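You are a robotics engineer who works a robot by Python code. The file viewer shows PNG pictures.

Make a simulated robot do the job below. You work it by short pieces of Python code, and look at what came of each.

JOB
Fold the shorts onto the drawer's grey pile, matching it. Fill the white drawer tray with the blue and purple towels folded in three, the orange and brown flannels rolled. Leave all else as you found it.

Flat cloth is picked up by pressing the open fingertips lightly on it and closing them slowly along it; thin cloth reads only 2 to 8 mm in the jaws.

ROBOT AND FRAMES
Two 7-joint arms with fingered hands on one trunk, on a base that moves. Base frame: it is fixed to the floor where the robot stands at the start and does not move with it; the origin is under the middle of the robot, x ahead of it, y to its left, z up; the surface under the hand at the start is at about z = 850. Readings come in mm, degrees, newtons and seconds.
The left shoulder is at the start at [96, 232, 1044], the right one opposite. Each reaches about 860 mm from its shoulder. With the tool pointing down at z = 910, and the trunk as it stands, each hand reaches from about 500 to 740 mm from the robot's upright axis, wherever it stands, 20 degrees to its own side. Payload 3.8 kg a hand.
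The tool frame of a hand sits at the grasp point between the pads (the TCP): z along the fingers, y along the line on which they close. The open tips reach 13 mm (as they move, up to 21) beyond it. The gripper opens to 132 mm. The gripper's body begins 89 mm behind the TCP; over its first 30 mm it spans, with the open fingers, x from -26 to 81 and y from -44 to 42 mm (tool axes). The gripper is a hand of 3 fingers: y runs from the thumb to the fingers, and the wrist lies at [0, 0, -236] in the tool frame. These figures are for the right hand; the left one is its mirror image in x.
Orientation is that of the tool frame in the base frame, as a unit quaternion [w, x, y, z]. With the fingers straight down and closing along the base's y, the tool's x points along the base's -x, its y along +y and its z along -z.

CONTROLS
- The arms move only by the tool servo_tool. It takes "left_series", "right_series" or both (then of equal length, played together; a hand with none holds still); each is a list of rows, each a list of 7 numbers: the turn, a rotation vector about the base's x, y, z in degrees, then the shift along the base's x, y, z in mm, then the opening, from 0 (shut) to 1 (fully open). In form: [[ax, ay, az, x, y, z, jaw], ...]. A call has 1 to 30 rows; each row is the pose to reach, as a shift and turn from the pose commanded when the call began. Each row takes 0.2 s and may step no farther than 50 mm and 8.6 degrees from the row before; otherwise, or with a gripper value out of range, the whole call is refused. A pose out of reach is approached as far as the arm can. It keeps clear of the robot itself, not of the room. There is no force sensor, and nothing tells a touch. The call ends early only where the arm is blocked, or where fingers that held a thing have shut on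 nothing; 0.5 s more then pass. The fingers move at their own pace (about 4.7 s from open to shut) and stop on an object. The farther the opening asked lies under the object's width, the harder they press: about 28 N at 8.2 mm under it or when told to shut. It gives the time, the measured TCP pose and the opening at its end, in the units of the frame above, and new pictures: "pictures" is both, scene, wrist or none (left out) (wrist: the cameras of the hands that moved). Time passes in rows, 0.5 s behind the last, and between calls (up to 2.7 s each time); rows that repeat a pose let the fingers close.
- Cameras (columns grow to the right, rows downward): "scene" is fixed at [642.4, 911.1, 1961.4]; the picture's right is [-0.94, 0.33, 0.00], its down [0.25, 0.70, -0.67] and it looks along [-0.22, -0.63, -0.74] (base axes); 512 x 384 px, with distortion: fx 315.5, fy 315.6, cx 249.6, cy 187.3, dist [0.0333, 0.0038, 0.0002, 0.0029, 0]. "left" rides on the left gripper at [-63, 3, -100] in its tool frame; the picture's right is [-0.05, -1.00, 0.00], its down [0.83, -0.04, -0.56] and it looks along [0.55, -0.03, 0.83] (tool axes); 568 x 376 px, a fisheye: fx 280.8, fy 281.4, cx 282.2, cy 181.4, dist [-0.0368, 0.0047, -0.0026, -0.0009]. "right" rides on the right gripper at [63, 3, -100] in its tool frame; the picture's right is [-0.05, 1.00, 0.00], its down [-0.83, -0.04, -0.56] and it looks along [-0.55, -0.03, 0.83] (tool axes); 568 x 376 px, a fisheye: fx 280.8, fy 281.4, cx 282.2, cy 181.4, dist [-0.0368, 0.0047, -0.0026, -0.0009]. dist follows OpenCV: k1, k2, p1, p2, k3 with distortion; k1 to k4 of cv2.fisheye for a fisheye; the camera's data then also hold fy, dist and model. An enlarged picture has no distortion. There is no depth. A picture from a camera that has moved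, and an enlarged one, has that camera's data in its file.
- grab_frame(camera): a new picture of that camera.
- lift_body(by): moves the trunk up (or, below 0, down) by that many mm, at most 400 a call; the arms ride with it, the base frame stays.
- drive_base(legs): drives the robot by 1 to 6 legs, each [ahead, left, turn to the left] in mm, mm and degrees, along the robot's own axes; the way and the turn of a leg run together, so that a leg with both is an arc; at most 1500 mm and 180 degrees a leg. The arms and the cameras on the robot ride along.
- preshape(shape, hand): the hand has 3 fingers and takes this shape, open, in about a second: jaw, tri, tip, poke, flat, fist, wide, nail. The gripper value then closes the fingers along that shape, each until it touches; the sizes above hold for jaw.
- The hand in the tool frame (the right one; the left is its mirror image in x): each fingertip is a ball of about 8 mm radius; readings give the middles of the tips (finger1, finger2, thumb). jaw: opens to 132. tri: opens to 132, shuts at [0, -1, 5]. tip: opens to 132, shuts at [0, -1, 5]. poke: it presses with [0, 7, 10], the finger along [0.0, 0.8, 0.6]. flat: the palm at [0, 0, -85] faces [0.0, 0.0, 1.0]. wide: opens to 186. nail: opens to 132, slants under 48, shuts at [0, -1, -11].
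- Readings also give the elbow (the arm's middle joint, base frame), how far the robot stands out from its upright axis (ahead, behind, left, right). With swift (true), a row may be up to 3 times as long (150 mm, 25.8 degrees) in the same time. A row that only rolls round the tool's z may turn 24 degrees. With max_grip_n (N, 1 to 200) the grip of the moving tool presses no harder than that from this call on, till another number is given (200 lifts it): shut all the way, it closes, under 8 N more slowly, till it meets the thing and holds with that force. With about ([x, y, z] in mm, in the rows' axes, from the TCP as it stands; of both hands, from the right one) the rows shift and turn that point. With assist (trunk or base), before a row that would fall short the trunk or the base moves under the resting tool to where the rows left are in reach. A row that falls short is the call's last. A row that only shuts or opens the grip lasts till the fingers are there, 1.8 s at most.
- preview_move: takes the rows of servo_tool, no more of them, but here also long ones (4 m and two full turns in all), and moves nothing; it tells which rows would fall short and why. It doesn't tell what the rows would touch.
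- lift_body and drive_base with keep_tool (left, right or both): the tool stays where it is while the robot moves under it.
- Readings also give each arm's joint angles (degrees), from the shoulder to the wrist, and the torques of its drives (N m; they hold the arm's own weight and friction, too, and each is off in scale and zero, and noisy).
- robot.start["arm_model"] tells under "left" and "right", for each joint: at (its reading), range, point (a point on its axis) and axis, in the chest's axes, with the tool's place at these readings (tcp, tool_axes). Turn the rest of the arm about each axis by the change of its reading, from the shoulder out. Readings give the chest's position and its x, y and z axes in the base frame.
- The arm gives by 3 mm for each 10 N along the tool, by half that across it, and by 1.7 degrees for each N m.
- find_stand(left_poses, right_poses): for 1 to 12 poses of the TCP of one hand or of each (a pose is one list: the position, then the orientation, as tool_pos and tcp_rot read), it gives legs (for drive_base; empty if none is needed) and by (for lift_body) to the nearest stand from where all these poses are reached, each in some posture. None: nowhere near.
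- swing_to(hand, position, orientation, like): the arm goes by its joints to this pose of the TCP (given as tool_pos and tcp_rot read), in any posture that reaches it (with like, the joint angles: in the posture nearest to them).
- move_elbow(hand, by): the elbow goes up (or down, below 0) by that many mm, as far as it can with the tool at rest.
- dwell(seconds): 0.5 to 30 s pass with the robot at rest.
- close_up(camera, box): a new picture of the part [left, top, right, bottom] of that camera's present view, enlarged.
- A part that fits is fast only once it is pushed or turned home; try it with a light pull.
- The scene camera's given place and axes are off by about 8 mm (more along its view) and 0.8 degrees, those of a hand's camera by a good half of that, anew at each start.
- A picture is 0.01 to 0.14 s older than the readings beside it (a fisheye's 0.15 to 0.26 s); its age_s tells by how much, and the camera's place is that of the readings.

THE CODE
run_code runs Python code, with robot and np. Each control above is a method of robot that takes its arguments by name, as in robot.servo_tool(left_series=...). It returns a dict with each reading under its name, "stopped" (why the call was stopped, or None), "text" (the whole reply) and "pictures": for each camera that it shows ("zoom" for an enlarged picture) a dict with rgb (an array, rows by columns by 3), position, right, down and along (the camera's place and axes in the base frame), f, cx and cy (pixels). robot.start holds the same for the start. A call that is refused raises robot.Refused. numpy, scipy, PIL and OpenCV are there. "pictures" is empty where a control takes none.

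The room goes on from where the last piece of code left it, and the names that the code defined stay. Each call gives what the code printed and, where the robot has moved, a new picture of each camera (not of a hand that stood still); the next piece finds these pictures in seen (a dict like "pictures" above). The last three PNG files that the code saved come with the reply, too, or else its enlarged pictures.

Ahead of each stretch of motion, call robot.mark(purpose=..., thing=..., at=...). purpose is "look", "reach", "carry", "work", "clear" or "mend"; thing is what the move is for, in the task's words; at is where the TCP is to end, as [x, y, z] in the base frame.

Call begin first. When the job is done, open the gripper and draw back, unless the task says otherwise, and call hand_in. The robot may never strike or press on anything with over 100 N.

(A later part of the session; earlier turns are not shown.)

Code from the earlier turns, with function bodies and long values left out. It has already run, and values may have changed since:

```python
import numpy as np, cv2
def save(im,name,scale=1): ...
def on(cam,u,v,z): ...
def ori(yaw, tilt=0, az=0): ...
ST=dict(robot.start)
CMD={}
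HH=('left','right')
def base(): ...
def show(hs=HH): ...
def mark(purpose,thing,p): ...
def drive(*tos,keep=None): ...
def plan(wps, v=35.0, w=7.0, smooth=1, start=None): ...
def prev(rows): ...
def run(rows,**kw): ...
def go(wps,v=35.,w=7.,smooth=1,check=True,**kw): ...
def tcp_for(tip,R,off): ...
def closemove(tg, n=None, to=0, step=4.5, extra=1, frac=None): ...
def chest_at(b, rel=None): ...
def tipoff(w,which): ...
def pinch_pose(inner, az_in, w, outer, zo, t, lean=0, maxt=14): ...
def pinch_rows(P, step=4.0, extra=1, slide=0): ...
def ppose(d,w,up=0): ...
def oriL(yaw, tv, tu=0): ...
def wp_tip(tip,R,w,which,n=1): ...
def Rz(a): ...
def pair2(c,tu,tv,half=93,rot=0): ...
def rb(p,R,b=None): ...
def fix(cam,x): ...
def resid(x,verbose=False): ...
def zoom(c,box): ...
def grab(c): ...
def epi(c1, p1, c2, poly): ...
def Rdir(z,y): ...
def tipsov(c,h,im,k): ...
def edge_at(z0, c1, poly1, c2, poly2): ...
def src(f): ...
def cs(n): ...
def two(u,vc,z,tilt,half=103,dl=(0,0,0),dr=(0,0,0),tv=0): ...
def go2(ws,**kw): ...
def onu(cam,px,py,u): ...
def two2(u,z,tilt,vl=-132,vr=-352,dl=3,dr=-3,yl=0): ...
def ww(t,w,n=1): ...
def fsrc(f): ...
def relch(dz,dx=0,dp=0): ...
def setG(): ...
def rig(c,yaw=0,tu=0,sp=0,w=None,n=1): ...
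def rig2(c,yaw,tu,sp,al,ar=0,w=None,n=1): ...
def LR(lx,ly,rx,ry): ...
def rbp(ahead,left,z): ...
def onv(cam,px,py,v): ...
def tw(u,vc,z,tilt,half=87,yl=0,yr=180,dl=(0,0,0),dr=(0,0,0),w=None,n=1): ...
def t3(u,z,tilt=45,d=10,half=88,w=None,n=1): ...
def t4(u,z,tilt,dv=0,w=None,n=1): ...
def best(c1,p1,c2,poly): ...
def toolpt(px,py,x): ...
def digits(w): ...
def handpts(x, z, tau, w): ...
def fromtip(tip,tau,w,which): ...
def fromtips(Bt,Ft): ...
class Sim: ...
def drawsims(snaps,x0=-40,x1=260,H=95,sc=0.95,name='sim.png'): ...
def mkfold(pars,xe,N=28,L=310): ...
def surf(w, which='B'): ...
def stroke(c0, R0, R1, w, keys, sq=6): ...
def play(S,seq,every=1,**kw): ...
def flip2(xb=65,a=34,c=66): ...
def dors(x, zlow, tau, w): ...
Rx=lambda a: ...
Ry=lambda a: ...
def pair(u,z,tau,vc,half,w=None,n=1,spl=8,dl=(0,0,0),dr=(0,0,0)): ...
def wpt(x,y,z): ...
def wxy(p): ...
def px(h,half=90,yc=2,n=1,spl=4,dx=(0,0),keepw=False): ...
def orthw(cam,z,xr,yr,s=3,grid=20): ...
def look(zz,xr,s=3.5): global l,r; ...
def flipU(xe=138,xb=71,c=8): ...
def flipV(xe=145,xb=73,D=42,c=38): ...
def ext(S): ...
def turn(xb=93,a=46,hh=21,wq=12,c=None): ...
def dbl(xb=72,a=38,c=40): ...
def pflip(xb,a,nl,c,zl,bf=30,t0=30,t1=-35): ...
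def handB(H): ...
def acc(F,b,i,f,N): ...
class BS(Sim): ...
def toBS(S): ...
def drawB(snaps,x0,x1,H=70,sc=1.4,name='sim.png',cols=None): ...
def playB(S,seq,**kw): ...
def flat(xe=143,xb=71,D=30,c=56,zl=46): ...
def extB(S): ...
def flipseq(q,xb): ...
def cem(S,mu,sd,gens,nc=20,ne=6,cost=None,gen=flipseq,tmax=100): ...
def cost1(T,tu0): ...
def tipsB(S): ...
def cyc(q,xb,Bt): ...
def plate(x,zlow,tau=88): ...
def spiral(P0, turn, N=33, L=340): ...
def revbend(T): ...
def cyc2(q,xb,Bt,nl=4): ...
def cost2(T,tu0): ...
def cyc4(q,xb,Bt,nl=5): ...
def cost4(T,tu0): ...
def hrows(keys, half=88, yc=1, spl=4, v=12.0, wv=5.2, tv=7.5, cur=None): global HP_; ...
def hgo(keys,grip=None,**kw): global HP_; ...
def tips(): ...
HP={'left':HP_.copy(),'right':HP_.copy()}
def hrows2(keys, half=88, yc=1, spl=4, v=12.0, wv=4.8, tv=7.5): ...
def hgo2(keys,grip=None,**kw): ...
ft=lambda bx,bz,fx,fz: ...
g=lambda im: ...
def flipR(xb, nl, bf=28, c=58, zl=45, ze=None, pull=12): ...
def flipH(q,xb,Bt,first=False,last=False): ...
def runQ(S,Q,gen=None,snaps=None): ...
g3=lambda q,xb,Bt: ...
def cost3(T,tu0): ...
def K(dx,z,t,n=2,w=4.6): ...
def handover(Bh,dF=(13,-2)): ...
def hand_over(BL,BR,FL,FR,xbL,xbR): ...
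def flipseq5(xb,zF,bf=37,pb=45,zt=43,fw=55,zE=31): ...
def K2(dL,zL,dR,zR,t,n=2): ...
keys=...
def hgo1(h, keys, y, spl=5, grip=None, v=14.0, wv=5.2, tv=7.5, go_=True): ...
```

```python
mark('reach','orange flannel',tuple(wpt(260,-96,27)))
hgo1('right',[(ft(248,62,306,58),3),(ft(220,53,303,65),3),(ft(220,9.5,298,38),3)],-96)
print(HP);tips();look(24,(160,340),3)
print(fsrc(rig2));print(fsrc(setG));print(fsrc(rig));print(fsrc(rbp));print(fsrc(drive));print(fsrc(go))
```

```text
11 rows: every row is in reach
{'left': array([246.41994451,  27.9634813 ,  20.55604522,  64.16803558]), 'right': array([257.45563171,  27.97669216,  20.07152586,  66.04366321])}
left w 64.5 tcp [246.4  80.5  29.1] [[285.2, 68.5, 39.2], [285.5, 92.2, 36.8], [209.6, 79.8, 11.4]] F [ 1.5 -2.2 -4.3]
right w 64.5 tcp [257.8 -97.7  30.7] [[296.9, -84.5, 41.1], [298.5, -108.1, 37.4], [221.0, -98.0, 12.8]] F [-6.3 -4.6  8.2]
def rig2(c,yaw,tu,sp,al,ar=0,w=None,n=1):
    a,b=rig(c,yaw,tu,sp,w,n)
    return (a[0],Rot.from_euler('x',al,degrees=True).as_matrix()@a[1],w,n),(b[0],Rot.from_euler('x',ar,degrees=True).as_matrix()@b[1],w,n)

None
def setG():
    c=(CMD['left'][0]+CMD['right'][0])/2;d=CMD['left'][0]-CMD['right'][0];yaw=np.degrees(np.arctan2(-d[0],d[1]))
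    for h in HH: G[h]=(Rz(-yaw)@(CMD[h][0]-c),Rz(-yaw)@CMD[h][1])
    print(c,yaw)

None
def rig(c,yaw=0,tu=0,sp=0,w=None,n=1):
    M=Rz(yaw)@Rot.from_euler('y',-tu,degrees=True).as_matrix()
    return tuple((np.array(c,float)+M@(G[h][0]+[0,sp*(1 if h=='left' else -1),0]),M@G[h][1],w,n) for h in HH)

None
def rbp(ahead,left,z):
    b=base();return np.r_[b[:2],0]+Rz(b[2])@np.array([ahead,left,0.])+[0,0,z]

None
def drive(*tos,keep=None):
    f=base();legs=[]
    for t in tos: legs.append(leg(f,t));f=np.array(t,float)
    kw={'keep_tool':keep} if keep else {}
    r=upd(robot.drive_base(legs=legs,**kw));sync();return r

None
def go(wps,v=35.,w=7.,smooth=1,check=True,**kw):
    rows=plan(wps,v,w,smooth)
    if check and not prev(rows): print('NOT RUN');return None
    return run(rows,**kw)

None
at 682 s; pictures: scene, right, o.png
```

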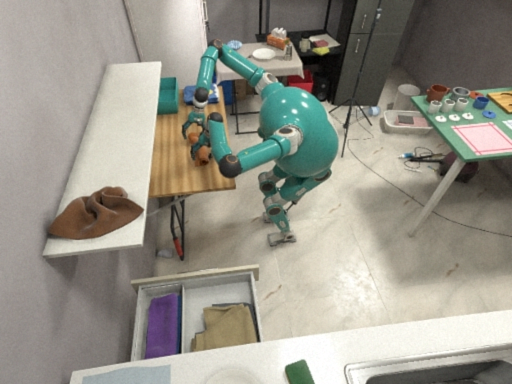

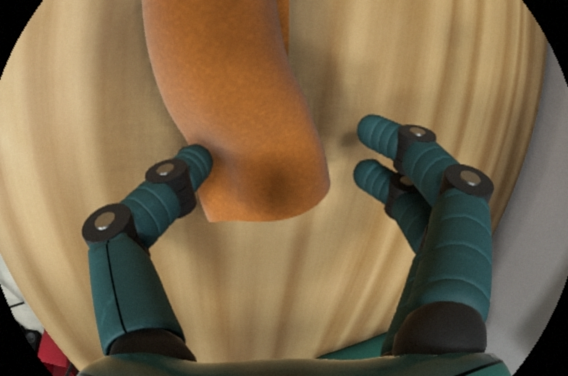

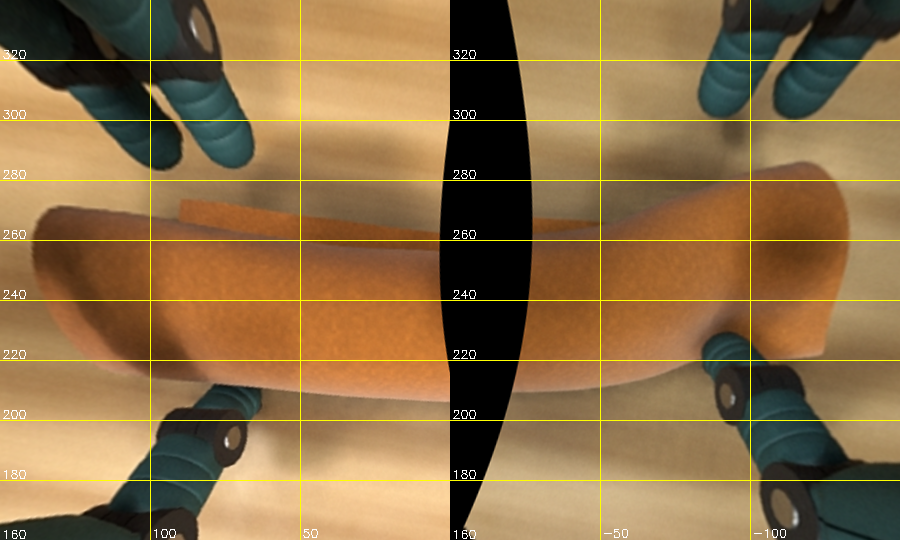

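```python
pars6=[[14,.45,.6,1,0,0],[15,.45,.9,1,0,0],[16,.4,.9,1.2,1,0],[17,.5,.6,1,-1,0],[18,.45,.9,1,0,1],[19,.4,.8,1.2,0,-1]]
S6=BS(pars6,L=340,N=41)
for b in range(6): S6.X[b]=spiral(80,[915,915,915,915,930,930][b],N=41);S6.X[b,:,0]+=138
S6.H=np.tile(np.array(ft(207,10,290,40)),(6,1));S6.go(ft(207,10,290,40),.8);print(ext(S6),S6.turn())
S7=S6.copy()
seq=[(ft(218,23,280,60),.5),(ft(231,35,268,59),.5),(ft(232,33,258,49.5),.4),(ft(240,26,278,49),.5),(ft(250,16,300,48),.5),(ft(252,10,313,40),.5),(ft(266,12,300,30),.6)]
playB(S7,seq,x0=180,x1=350,H=80,sc=1.1);print(ext(S7))
```

```text
[(215, 274, 31, 287), (214, 273, 33, 287), (215, 271, 35, 287), (214, 269, 37, 287), (215, 270, 38, 281), (212, 266, 40, 281)] [921. 929. 917. 906. 912. 907.]
[(246, 305, 33, 301), (249, 306, 34, 305), (253, 308, 34, 307), (249, 309, 35, 304), (250, 307, 36, 297), (251, 307, 36, 297)]
at 682 s; pictures: sim.png
```

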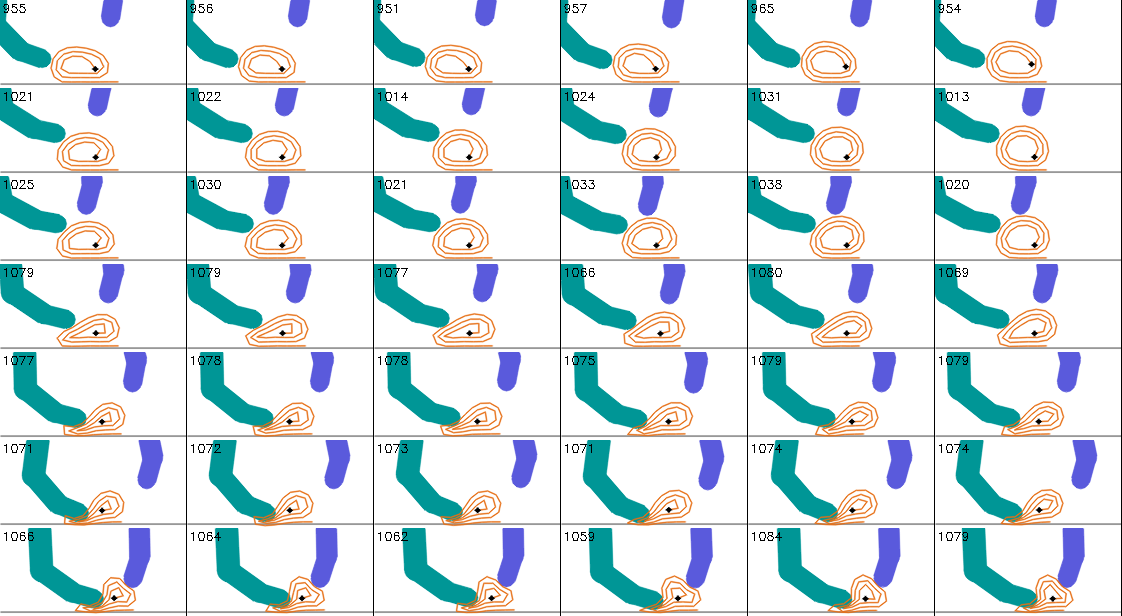

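```python
mark('work','orange flannel',tuple(wpt(255,-8,47)))
keys=[(ft(218,23,280,60),ft(227,24,290,61),3),(ft(232,35,270,59),ft(239,35,277,59),3)]
print([np.round(k[0]) for k in keys])
hgo2(keys,half=88,yc=-8,spl=5,grip=2)
print(HP);tips();look(24,(160,340),3)
z2=zoom('scene',[180,135,225,172]);save(z2['rgb'],'z2.png',2)
```

```text
[array([247.,  45.,  31.,  55.]), array([249.,  51.,  32.,  28.])]
9 rows: every row is in reach
{'left': array([248.59703154,  50.80470006,  32.27564431,  27.94441011]), 'right': array([255.59703154,  50.80470006,  32.27564431,  27.94441011])}
left w 33.0 tcp [249.4  80.6  51.7] [[272.7, 68.9, 61.8], [272.9, 92.1, 60.0], [231.0, 80.3, 35.4]] F [ 0.6 -3.2 -2.8]
right w 33.0 tcp [257.1 -97.6  50.6] [[279.3, -85.7, 60.3], [279.8, -109.0, 57.4], [237.7, -97.8, 33.8]] F [-8.2 -5.9  6.5]
at 684 s; pictures: scene, right, left, o.png, z2.png
```

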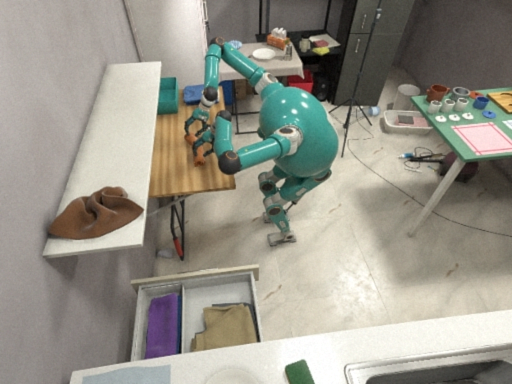

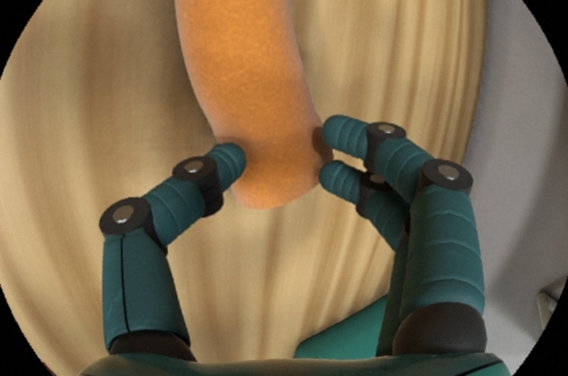

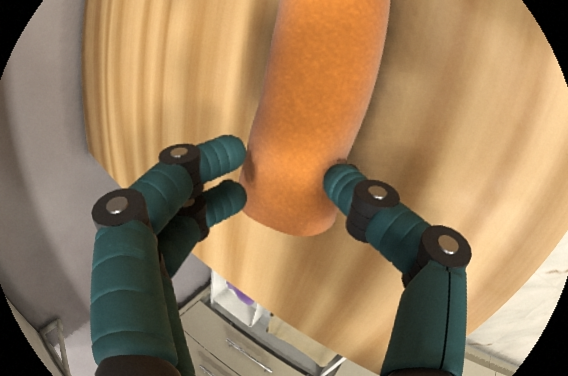

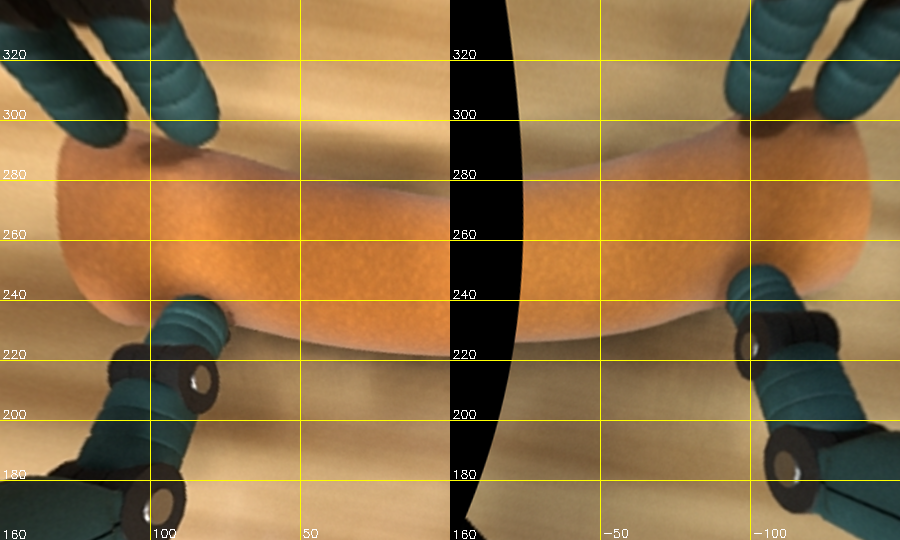

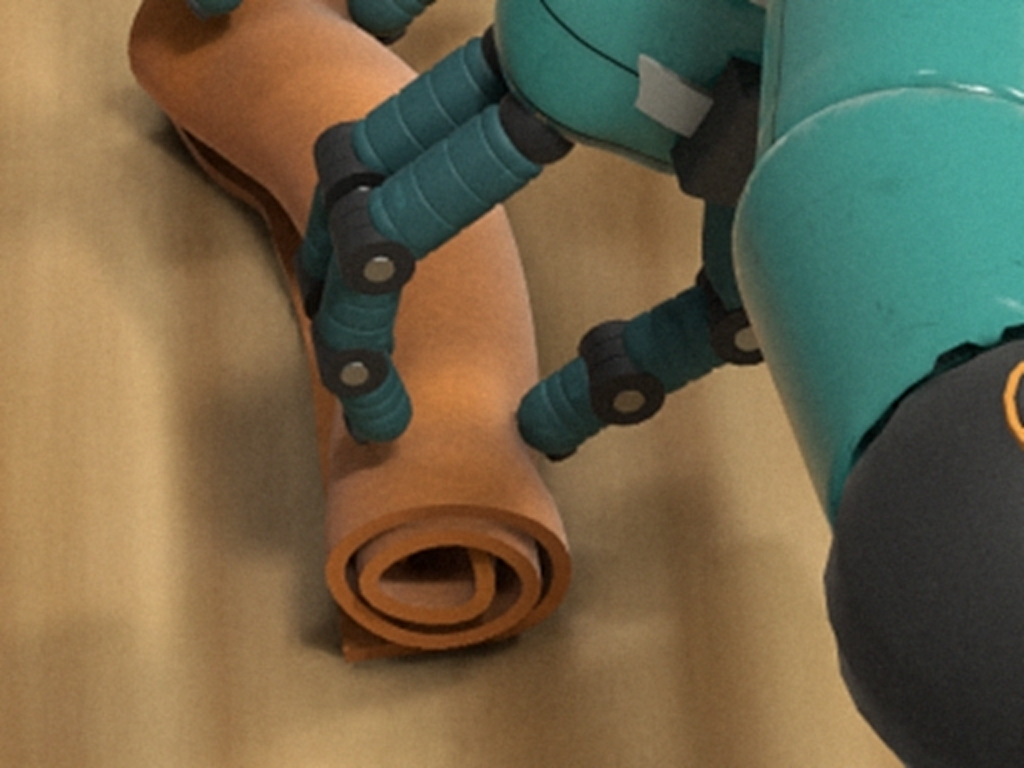

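```python
mark('reach','orange flannel',tuple(wpt(258,-8,27)))
o=np.array([9,0,9,0])
P=lambda *a:(ft(*a),ft(*(np.array(a)+o)))
keys=[(*P(226,29,273,49),2),(*P(222,10,282,47),4),(*P(240,11,281,34),5,'close'),(*P(243,12,278,32),4,0)]
print([np.round(k[0]) for k in keys])
hgo2(keys,half=88,yc=-8,spl=5,grip=8)
print(HP);tips();look(24,(160,340),3)
z2=zoom('scene',[180,135,225,172]);save(z2['rgb'],'z2.png',2)
```

```text
[array([248.,  43.,  23.,  34.]), array([250.,  32.,  32.,  53.]), array([258.,  26.,  29.,  30.]), array([258.,  26.,  30.,  23.])]
16 rows: every row is in reach
{'left': array([258.26737478,  25.90709414,  29.7448813 ,  23.31128874]), 'right': array([267.26737478,  25.90709414,  29.7448813 ,  23.31128874])}
left w 22.8 tcp [258.7  80.8  27.6] [[275.1, 68.4, 33.1], [276.2, 91.9, 31.7], [245.7, 79.8, 17.6]] F [ 0.9 -2.7 -0.6]
right w 22.2 tcp [268.1 -97.4  26.6] [[284.7, -84.6, 32.4], [285.5, -108.5, 30.7], [254.9, -97.3, 15.9]] F [-6.6 -4.4  6.8]
at 688 s; pictures: scene, right, left, o.png, z2.png
```

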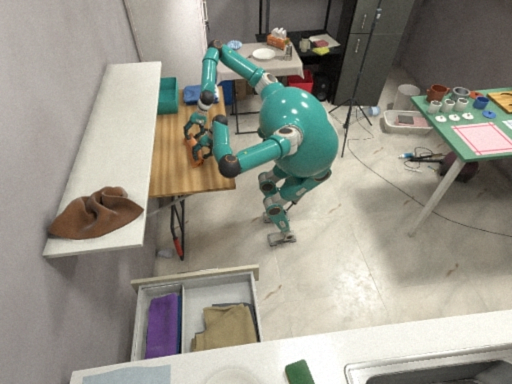

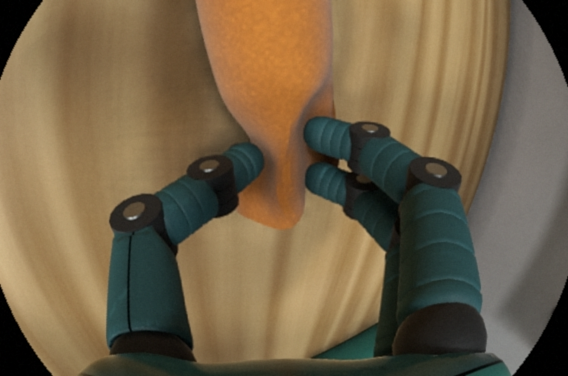

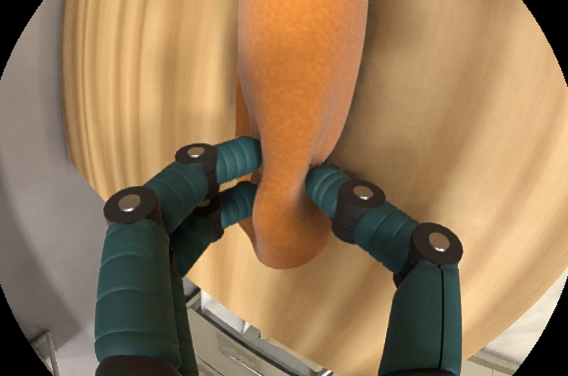

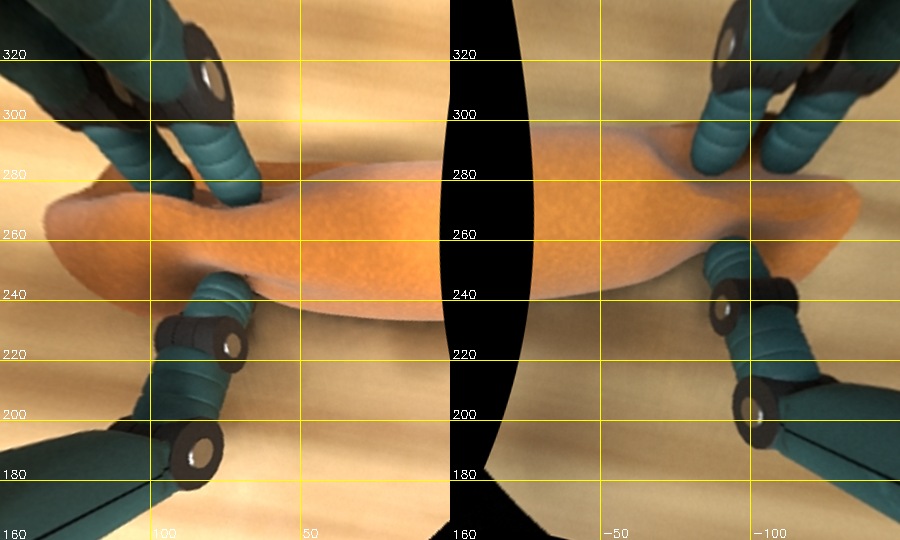

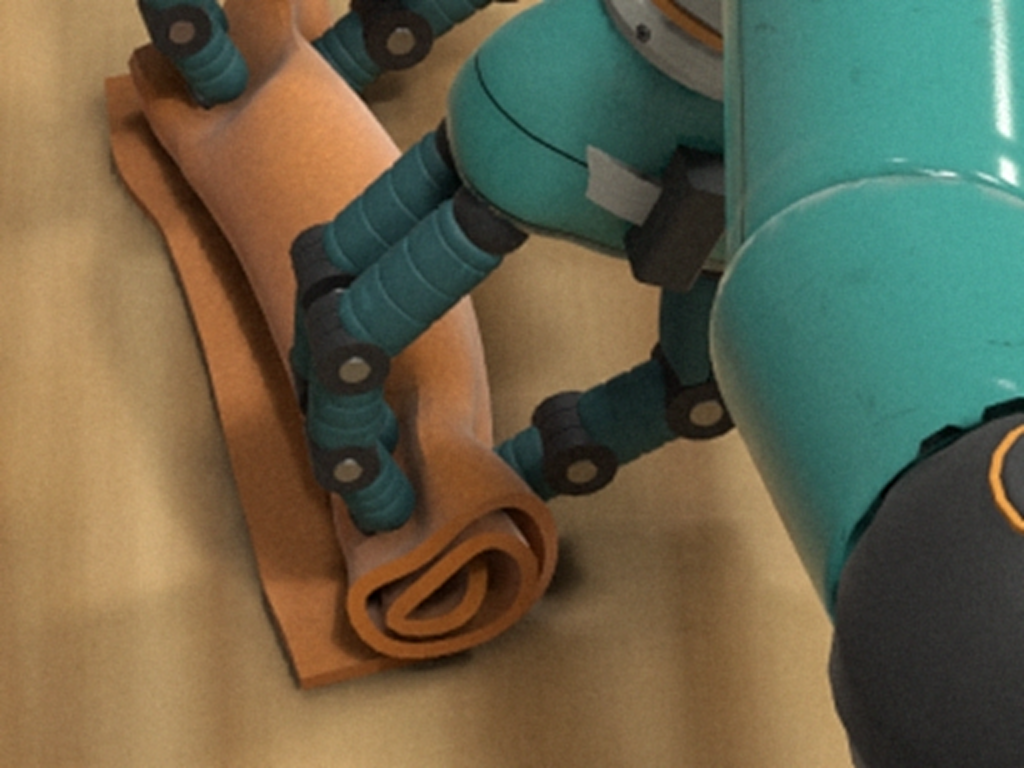

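```python
print(fsrc(cs))
import linecache
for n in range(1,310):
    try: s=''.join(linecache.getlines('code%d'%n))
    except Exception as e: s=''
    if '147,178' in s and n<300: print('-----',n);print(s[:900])
zt=zoom('scene',[120,265,220,365]);save(zt['rgb'],'z.png',2)
```

```text
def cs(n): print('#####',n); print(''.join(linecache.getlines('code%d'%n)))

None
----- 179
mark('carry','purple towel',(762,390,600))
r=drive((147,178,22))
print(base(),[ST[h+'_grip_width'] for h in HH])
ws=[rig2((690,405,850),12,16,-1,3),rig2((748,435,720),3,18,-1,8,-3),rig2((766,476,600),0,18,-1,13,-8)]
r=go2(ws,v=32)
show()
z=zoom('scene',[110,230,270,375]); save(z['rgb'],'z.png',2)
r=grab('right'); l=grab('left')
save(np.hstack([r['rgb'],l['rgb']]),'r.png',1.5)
at 688 s; pictures: z.png
```

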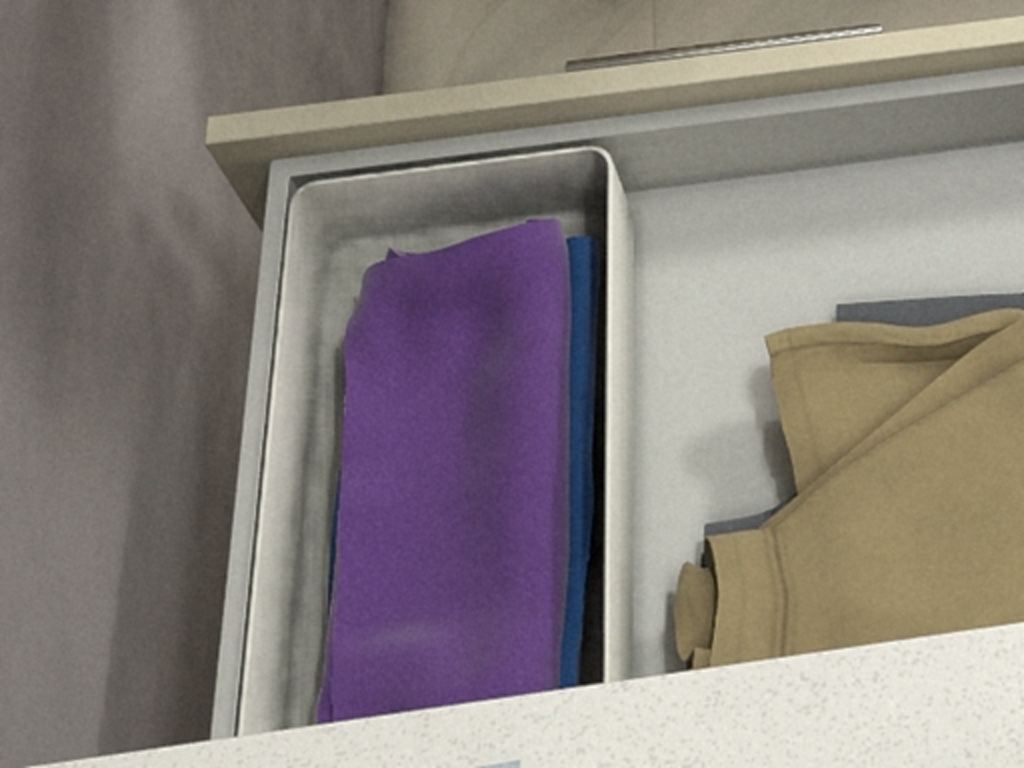

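```python
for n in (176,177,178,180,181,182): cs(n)
print(fsrc(pair))
```

```text
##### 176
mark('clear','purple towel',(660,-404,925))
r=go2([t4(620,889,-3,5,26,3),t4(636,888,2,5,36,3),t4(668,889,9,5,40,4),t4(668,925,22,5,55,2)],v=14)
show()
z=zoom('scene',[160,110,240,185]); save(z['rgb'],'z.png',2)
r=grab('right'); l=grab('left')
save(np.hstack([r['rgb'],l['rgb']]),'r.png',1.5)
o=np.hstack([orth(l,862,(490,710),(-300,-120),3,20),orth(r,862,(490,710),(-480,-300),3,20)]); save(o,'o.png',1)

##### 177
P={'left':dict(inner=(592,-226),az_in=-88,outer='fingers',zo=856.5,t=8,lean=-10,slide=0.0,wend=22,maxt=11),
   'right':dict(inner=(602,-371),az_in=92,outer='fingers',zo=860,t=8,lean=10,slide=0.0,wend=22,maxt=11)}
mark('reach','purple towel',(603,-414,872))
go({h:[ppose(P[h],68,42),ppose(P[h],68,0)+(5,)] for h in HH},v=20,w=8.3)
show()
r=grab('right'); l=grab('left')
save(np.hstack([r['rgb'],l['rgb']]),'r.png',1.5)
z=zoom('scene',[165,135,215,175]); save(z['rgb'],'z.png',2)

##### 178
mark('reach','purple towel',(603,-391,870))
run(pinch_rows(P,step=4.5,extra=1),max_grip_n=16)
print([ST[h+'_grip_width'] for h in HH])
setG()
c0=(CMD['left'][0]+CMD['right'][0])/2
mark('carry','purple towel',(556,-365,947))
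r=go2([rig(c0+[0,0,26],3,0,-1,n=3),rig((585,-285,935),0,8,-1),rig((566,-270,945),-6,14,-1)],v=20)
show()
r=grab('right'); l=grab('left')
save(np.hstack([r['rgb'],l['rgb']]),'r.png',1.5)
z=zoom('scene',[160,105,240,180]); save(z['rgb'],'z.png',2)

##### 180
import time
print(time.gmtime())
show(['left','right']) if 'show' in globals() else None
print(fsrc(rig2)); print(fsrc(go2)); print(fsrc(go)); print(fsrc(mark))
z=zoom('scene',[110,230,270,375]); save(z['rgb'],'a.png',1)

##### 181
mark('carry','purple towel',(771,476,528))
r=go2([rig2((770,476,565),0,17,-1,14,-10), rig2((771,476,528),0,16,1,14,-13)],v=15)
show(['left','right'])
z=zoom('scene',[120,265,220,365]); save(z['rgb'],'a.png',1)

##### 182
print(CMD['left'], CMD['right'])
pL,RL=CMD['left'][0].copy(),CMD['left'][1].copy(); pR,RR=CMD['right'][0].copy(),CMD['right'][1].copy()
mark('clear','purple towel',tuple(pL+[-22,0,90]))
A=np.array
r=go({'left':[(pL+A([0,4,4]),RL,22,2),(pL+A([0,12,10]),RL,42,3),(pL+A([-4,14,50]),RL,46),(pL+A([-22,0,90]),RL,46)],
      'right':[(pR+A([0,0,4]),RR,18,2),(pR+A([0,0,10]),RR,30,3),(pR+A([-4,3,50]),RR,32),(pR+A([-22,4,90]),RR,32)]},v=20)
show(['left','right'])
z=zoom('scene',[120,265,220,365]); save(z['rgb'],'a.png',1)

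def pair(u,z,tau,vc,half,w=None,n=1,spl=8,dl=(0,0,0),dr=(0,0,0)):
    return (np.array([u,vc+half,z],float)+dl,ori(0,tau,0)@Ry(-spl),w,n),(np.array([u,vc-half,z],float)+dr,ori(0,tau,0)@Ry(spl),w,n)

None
at 688 s; pictures: none, as the robot has not moved
```

```python
def pr(u,v,z,yaw,tau,w=None,n=1,half=88,spl=5,dl=(0,0,0),dr=(0,0,0),ty=None):
    c=np.array([u,v,z],float);M=Rz(yaw);T=Rz(yaw if ty is None else ty)
    return (c+M@np.array([0,half,0])+dl,T@ori(0,tau,0)@Ry(-spl),w,n),(c+M@np.array([0,-half,0])+dr,T@ori(0,tau,0)@Ry(spl),w,n)
mark('carry','orange flannel',(545,-272,955))
print(CMD['left'][0],CMD['right'][0],CMD['left'][2])
r_=go2([pr(556,-271,905,11,30,n=3,ty=9.3),pr(545,-272,955,-4,28,n=4)],v=20)
show()
save(zoom('scene',[170,120,240,180])['rgb'],'z2.png',2)
```

```text
[ 537.94432947 -185.31454806  876.40709414] [ 575.26830343 -357.54671975  877.40709414] 0
7 rows: every row is in reach
left tcp [ 552.  -183.8  955.5] cmd [ 551.1 -184.2  955. ] z [ 0.46 -0.12 -0.88] y [ 0.88 -0.06  0.47] w 19.0 elbow [ 385.6  134.9 1121.2] 
   q [124.7, 70.3, -66.2, 124.4, -95.9, 85.9, -101.2] tq [15.52, 3.39, 5.17, -1.31, -0.37, -0.34, -0.04] 
   tips [[-12.2, 15.2, 3.9], [11.1, 15.0, 3.6], [0.1, -16.4, 2.5]]
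right tcp [ 540.  -361.3  953.4] cmd [ 538.9 -359.8  955. ] z [ 0.47  0.05 -0.88] y [ 0.88 -0.06  0.47] w 18.5 elbow [ 375.7 -663.8 1213.9] 
   q [151.4, 63.9, -96.8, 123.6, -90.4, 73.1, -84.8] tq [15.78, 0.42, 4.37, -3.55, -0.39, 0.05, -0.06] 
   tips [[12.1, 15.0, 4.2], [-11.9, 14.7, 5.3], [-0.5, -16.2, 2.3]]
base [  40.  -290.     0.3] chest [  93. -291. 1030.] trunk [-331.0, 151.0] out [550.0, 280.0, 490.0, 440.0] t 689.6
at 690 s; pictures: scene, right, left, z2.png
```

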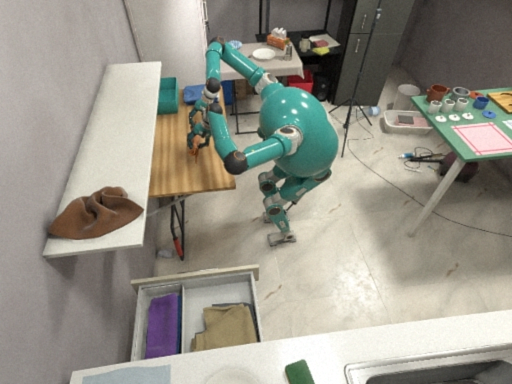

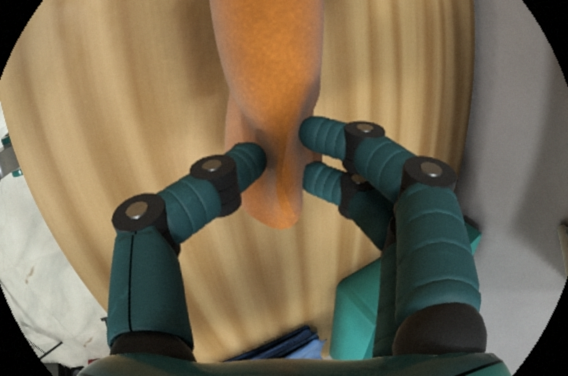

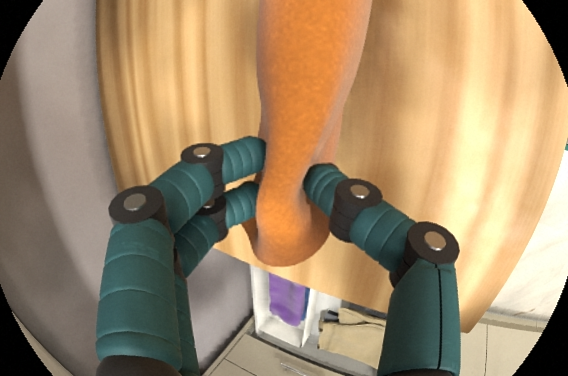

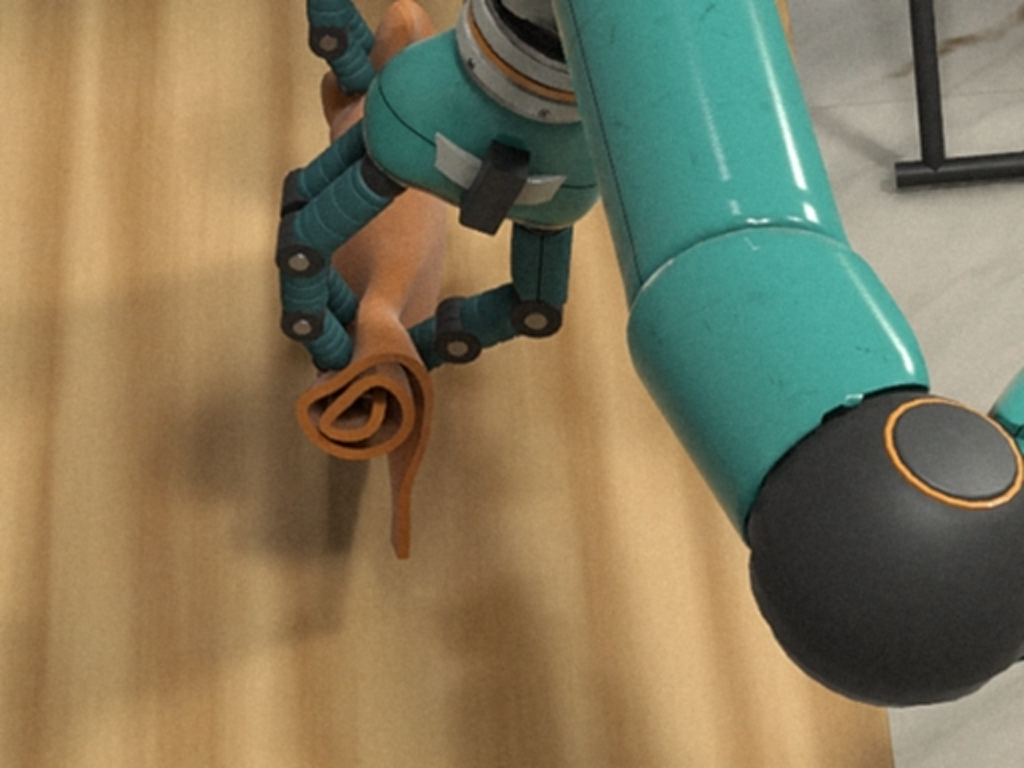

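```python
mark('carry','orange flannel',(627,394,955))
r_=drive((147,178,22))
print(base(),[ST[h+'_grip_width'] for h in HH])
for tau in (28,18,10,0):
    ws=[pr(690,410,850,12,28),pr(755,450,720,3,28),pr(775,478,615,0,tau),pr(725,478,565,0,tau)]
    rows=plan({'left':[w[0] for w in ws],'right':[w[1] for w in ws]},32,7,1);print(tau);prev(rows)
save(zoom('scene',[110,230,270,375])['rgb'],'z.png',2)
```

```text
[149.6 178.9  21.8] [18.5, 16.0]
28
17 rows: every row is in reach
18
17 rows: left hand would fall short: row 14 (row 14: joint 7 at its end (1 is at the shoulder); short by 3.0 mm and 0.0 degrees; another posture of the arm reaches the last pose; with assist the robot looks for a place from which the rows are in reach)
10
17 rows: left hand would fall short: row 14, 15, 16, 17 (row 14: joint 7 at its end (1 is at the shoulder); short by 25.0 mm and 5.0 degrees; another posture of the arm reaches the last pose; with assist the robot looks for a place from which the rows are in reach)
0
18 rows: left hand would fall short: row 14, 15, 16, 17, 18 (row 14: joint 7 at its end (1 is at the shoulder); short by 23.0 mm and 6.0 degrees; the last pose is in reach with the trunk moved by -150.0 mm; with assist the robot looks for a place from which the rows are in reach)
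at 694 s; pictures: scene, right, left, z.png
```

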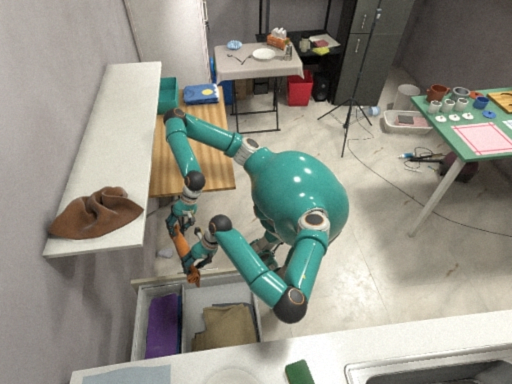

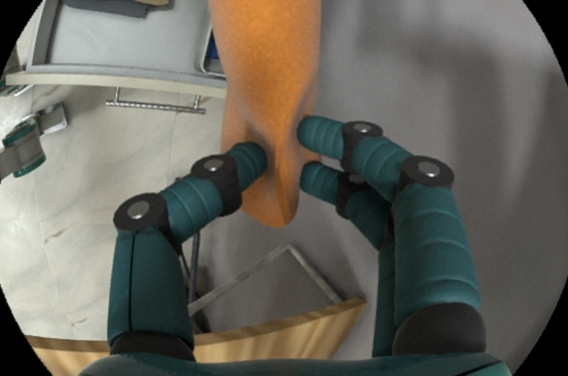

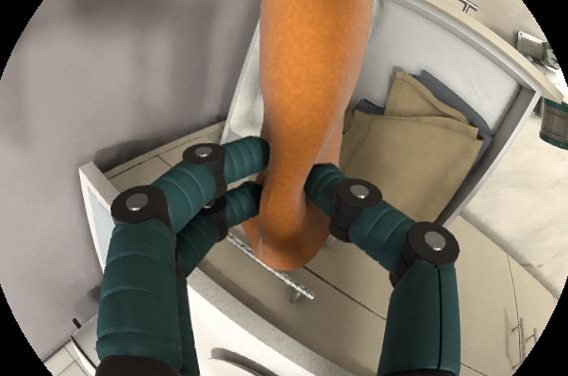

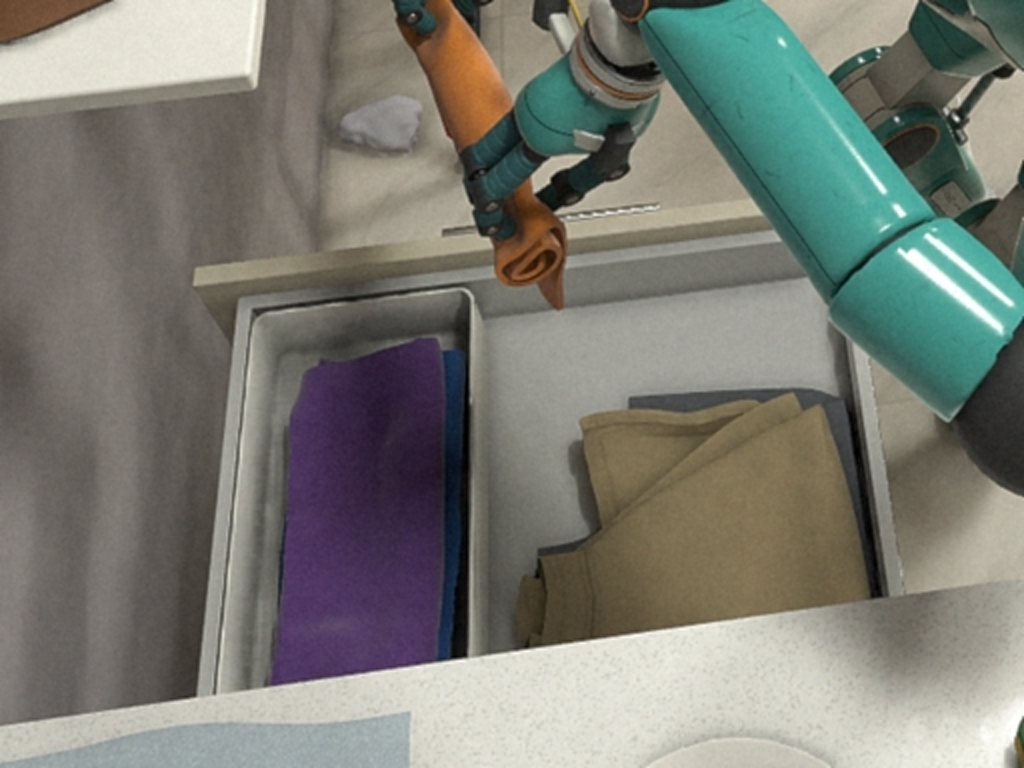

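```python
zt=zoom('scene',[110,230,270,375])
for nm,p,z in [('rim near',(475,300),555),('rim near2',(477,640),555),('purple near',(441,345),525),('purple near',(444,500),525),('purple near',(439,650),525),('blue near',(465,355),497),('blue near',(455,650),497),('purple far',(290,420),525),('purple far',(275,670),525),('purple front',(370,355),520),('rim front',(370,300),555),('rim far',(250,330),555)]:
    print(nm,on(zt,p[0]/2,p[1]/2,z).round())
def prL(u,v,z,tau,w=None,n=1,half=88,sl=5,sr=5,yl=0,yr=0,yaw=0):
    c=np.array([u,v,z],float);M=Rz(yaw)
    return (c+M@np.array([0,half,0]),Rz(yl)@ori(0,tau,0)@Ry(-sl),w,n),(c+M@np.array([0,-half,0]),Rz(yr)@ori(0,tau,0)@Ry(sr),w,n)
for tau,sl,yl in [(18,12,0),(10,15,0),(10,12,10),(0,20,0),(0,15,12),(-10,20,12)]:
    ws=[pr(690,410,850,12,28),prL(755,450,720,24,sl=8,yl=5,yr=3,yaw=3),prL(775,478,615,22,sl=sl,yl=yl),prL(725,478,565,tau,sl=sl,yl=yl)]
    rows=plan({'left':[w[0] for w in ws],'right':[w[1] for w in ws]},32,7,1);print(tau,sl,yl);prev(rows)
```

```text
rim near [673. 326. 555.]
rim near2 [674. 600. 555.]
purple near [707. 348. 525.]
purple near [704. 481. 525.]
purple near [707. 594. 525.]
blue near [691. 348. 497.]
blue near [699. 588. 497.]
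purple far [832. 396. 525.]
purple far [832. 590. 525.]
purple front [769. 346. 520.]
rim front [763. 312. 555.]
rim far [863. 325. 555.]
18 12 0
17 rows: left hand would fall short: row 13, 14, 15, 16, 17 (row 13: joint 7 at its end (1 is at the shoulder); short by 5.0 mm and 0.0 degrees; another posture of the arm reaches the last pose; with assist the robot looks for a place from which the rows are in reach)
10 15 0
17 rows: left hand would fall short: row 13, 14, 15, 16, 17 (row 13: joint 7 at its end (1 is at the shoulder); short by 14.0 mm and 1.0 degrees; another posture of the arm reaches the last pose; with assist the robot looks for a place from which the rows are in reach)
10 12 10
17 rows: every row is in reach
0 20 0
18 rows: left hand would fall short: row 13, 14, 15, 16, 17, 18 (row 13: joint 7 at its end (1 is at the shoulder); short by 26.0 mm and 3.0 degrees; the last pose is in reach with the trunk moved by -200.0 mm; with assist the robot looks for a place from which the rows are in reach)
0 15 12
18 rows: left hand would fall short: row 16, 17, 18 (row 16: joint 7 at its end (1 is at the shoulder); short by 16.0 mm and 5.0 degrees; the last pose is in reach with the trunk moved by -150.0 mm; with assist the robot looks for a place from which the rows are in reach)
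-10 20 12
19 rows: left hand would fall short: row 14, 15, 16, 17, 18, 19 (row 14: joint 7 at its end (1 is at the shoulder); short by 10.0 mm and 1.0 degrees; the last pose is in reach with the trunk moved by -250.0 mm; with assist the robot looks for a place from which the rows are in reach)
at 695 s; pictures: scene, 1162_zoom.png
```

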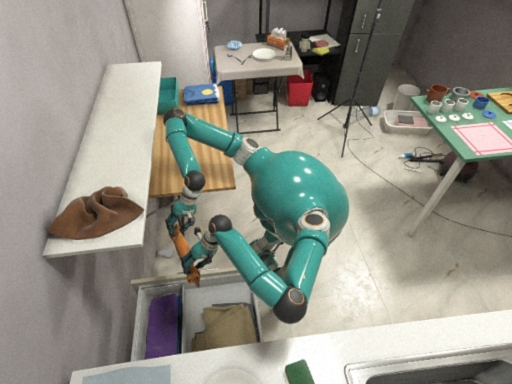

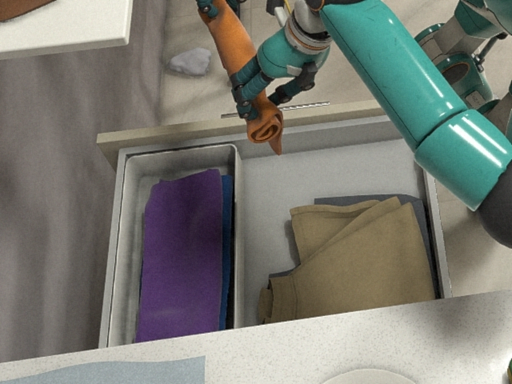

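```python
def tb(bu,bz,tau,w,v=482,n=1,wc='same',**k):
    h=fromtip((bu,bz),tau,w,'B');return prL(h[0],v,h[1],tau,w if wc=='same' else wc,n,**k)
kw=dict(sl=6,yl=6,yr=2)
ws=[pr(690,410,850,12,28),prL(765,455,720,28,sl=6,yl=8,yr=5,yaw=3),prL(815,482,612,30,**kw),prL(778,482,553,24,**kw),tb(765,540,30,48,**kw),tb(779,558,30,44,**kw),tb(804,573,32,36,**kw),tb(831,579,34,30,**kw),tb(825,620,34,30,**kw)]
rows=plan({'left':[w[0] for w in ws],'right':[w[1] for w in ws]},32,7,1);prev(rows)
```

```text
24 rows: left hand would fall short: row 18, 21, 22, 23 (row 18: joint 7 at its end (1 is at the shoulder); short by 7.0 mm and 1.0 degrees; another posture of the arm reaches the last pose; with assist the robot looks for a place from which the rows are in reach)
at 695 s; pictures: scene
```

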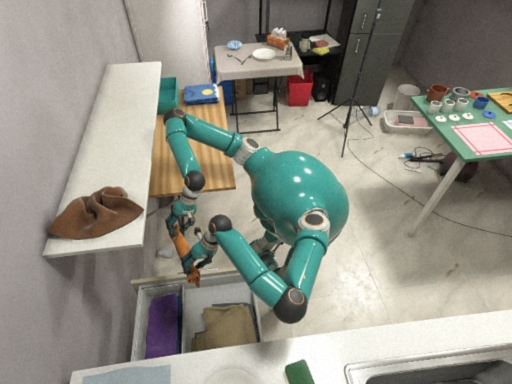

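```python
for kw,dt_ in [(dict(sl=5,yl=12,yr=4),0),(dict(sl=5,yl=8,yr=3),5),(dict(sl=2,yl=10,yr=3,sr=8),3)]:
    ws=[pr(690,410,850,12,28),prL(765,455,720,28,sl=5,yl=10,yr=6,yaw=3),prL(815,482,612,30,**kw),prL(778,482,553,24,**kw),tb(765,540,30,48,**kw),tb(779,558,31+dt_,44,**kw),tb(804,573,33+dt_,36,**kw),tb(831,579,35+dt_,30,**kw),tb(825,620,35+dt_,30,**kw)]
    rows=plan({'left':[w[0] for w in ws],'right':[w[1] for w in ws]},32,7,1);print(kw,dt_);prev(rows)
```

```text
{'sl': 5, 'yl': 12, 'yr': 4} 0
24 rows: every row is in reach
{'sl': 5, 'yl': 8, 'yr': 3} 5
24 rows: every row is in reach
{'sl': 2, 'yl': 10, 'yr': 3, 'sr': 8} 3
24 rows: every row is in reach
at 695 s; pictures: scene
```

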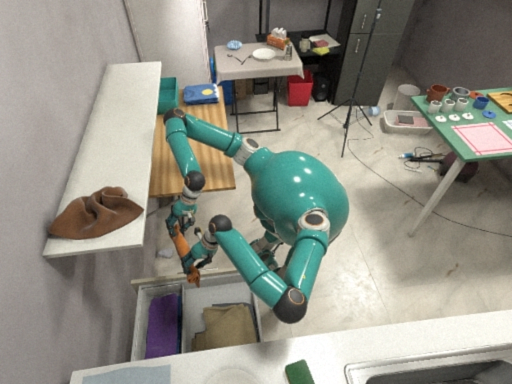

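```python
KW=dict(sl=5,yl=10,yr=4)
mark('carry','orange flannel',(815,482,618))
r_=go2([pr(690,410,850,12,28),prL(765,455,720,28,sl=5,yl=10,yr=6,yaw=3),prL(815,482,618,30,**KW)],v=32)
show()
zt=zoom('scene',[115,255,215,355]);save(zt['rgb'],'z.png',2)
l=grab('left');r=grab('right');save(np.hstack([l['rgb'],r['rgb']]),'h.png',1.5)
```

```text
15 rows: every row is in reach
left tcp [815.2 570.5 618. ] cmd [815. 570. 618.] z [ 0.51 -0.   -0.86] y [0.85 0.15 0.5 ] w 16.0 elbow [413.8 584.  920.8] 
   q [96.5, 33.1, -75.1, 42.2, -104.2, 41.3, -158.9] tq [22.2, 7.32, 3.51, 1.47, -0.01, -0.68, -0.02] 
   tips [[-12.7, 15.4, 4.4], [12.0, 14.8, 5.2], [0.2, -14.5, 3.8]]
right tcp [815.5 394.7 618.6] cmd [815. 394. 618.] z [ 0.49  0.12 -0.86] y [0.86 0.07 0.5 ] w 16.0 elbow [618.7 125.3 979. ] 
   q [112.0, 25.8, -108.1, 59.5, -114.7, 49.3, -84.9] tq [22.48, 2.87, 3.48, -1.68, -0.49, -0.16, 0.03] 
   tips [[11.6, 13.8, 4.6], [-12.2, 14.1, 5.5], [-0.5, -16.2, 2.3]]
base [149.5 179.2  21.8] chest [ 196.  194. 1031.] trunk [-330.0, 151.0] out [800.0, 280.0, 350.0, 310.0] t 698.0
at 699 s; pictures: scene, right, left, z.png, h.png
```

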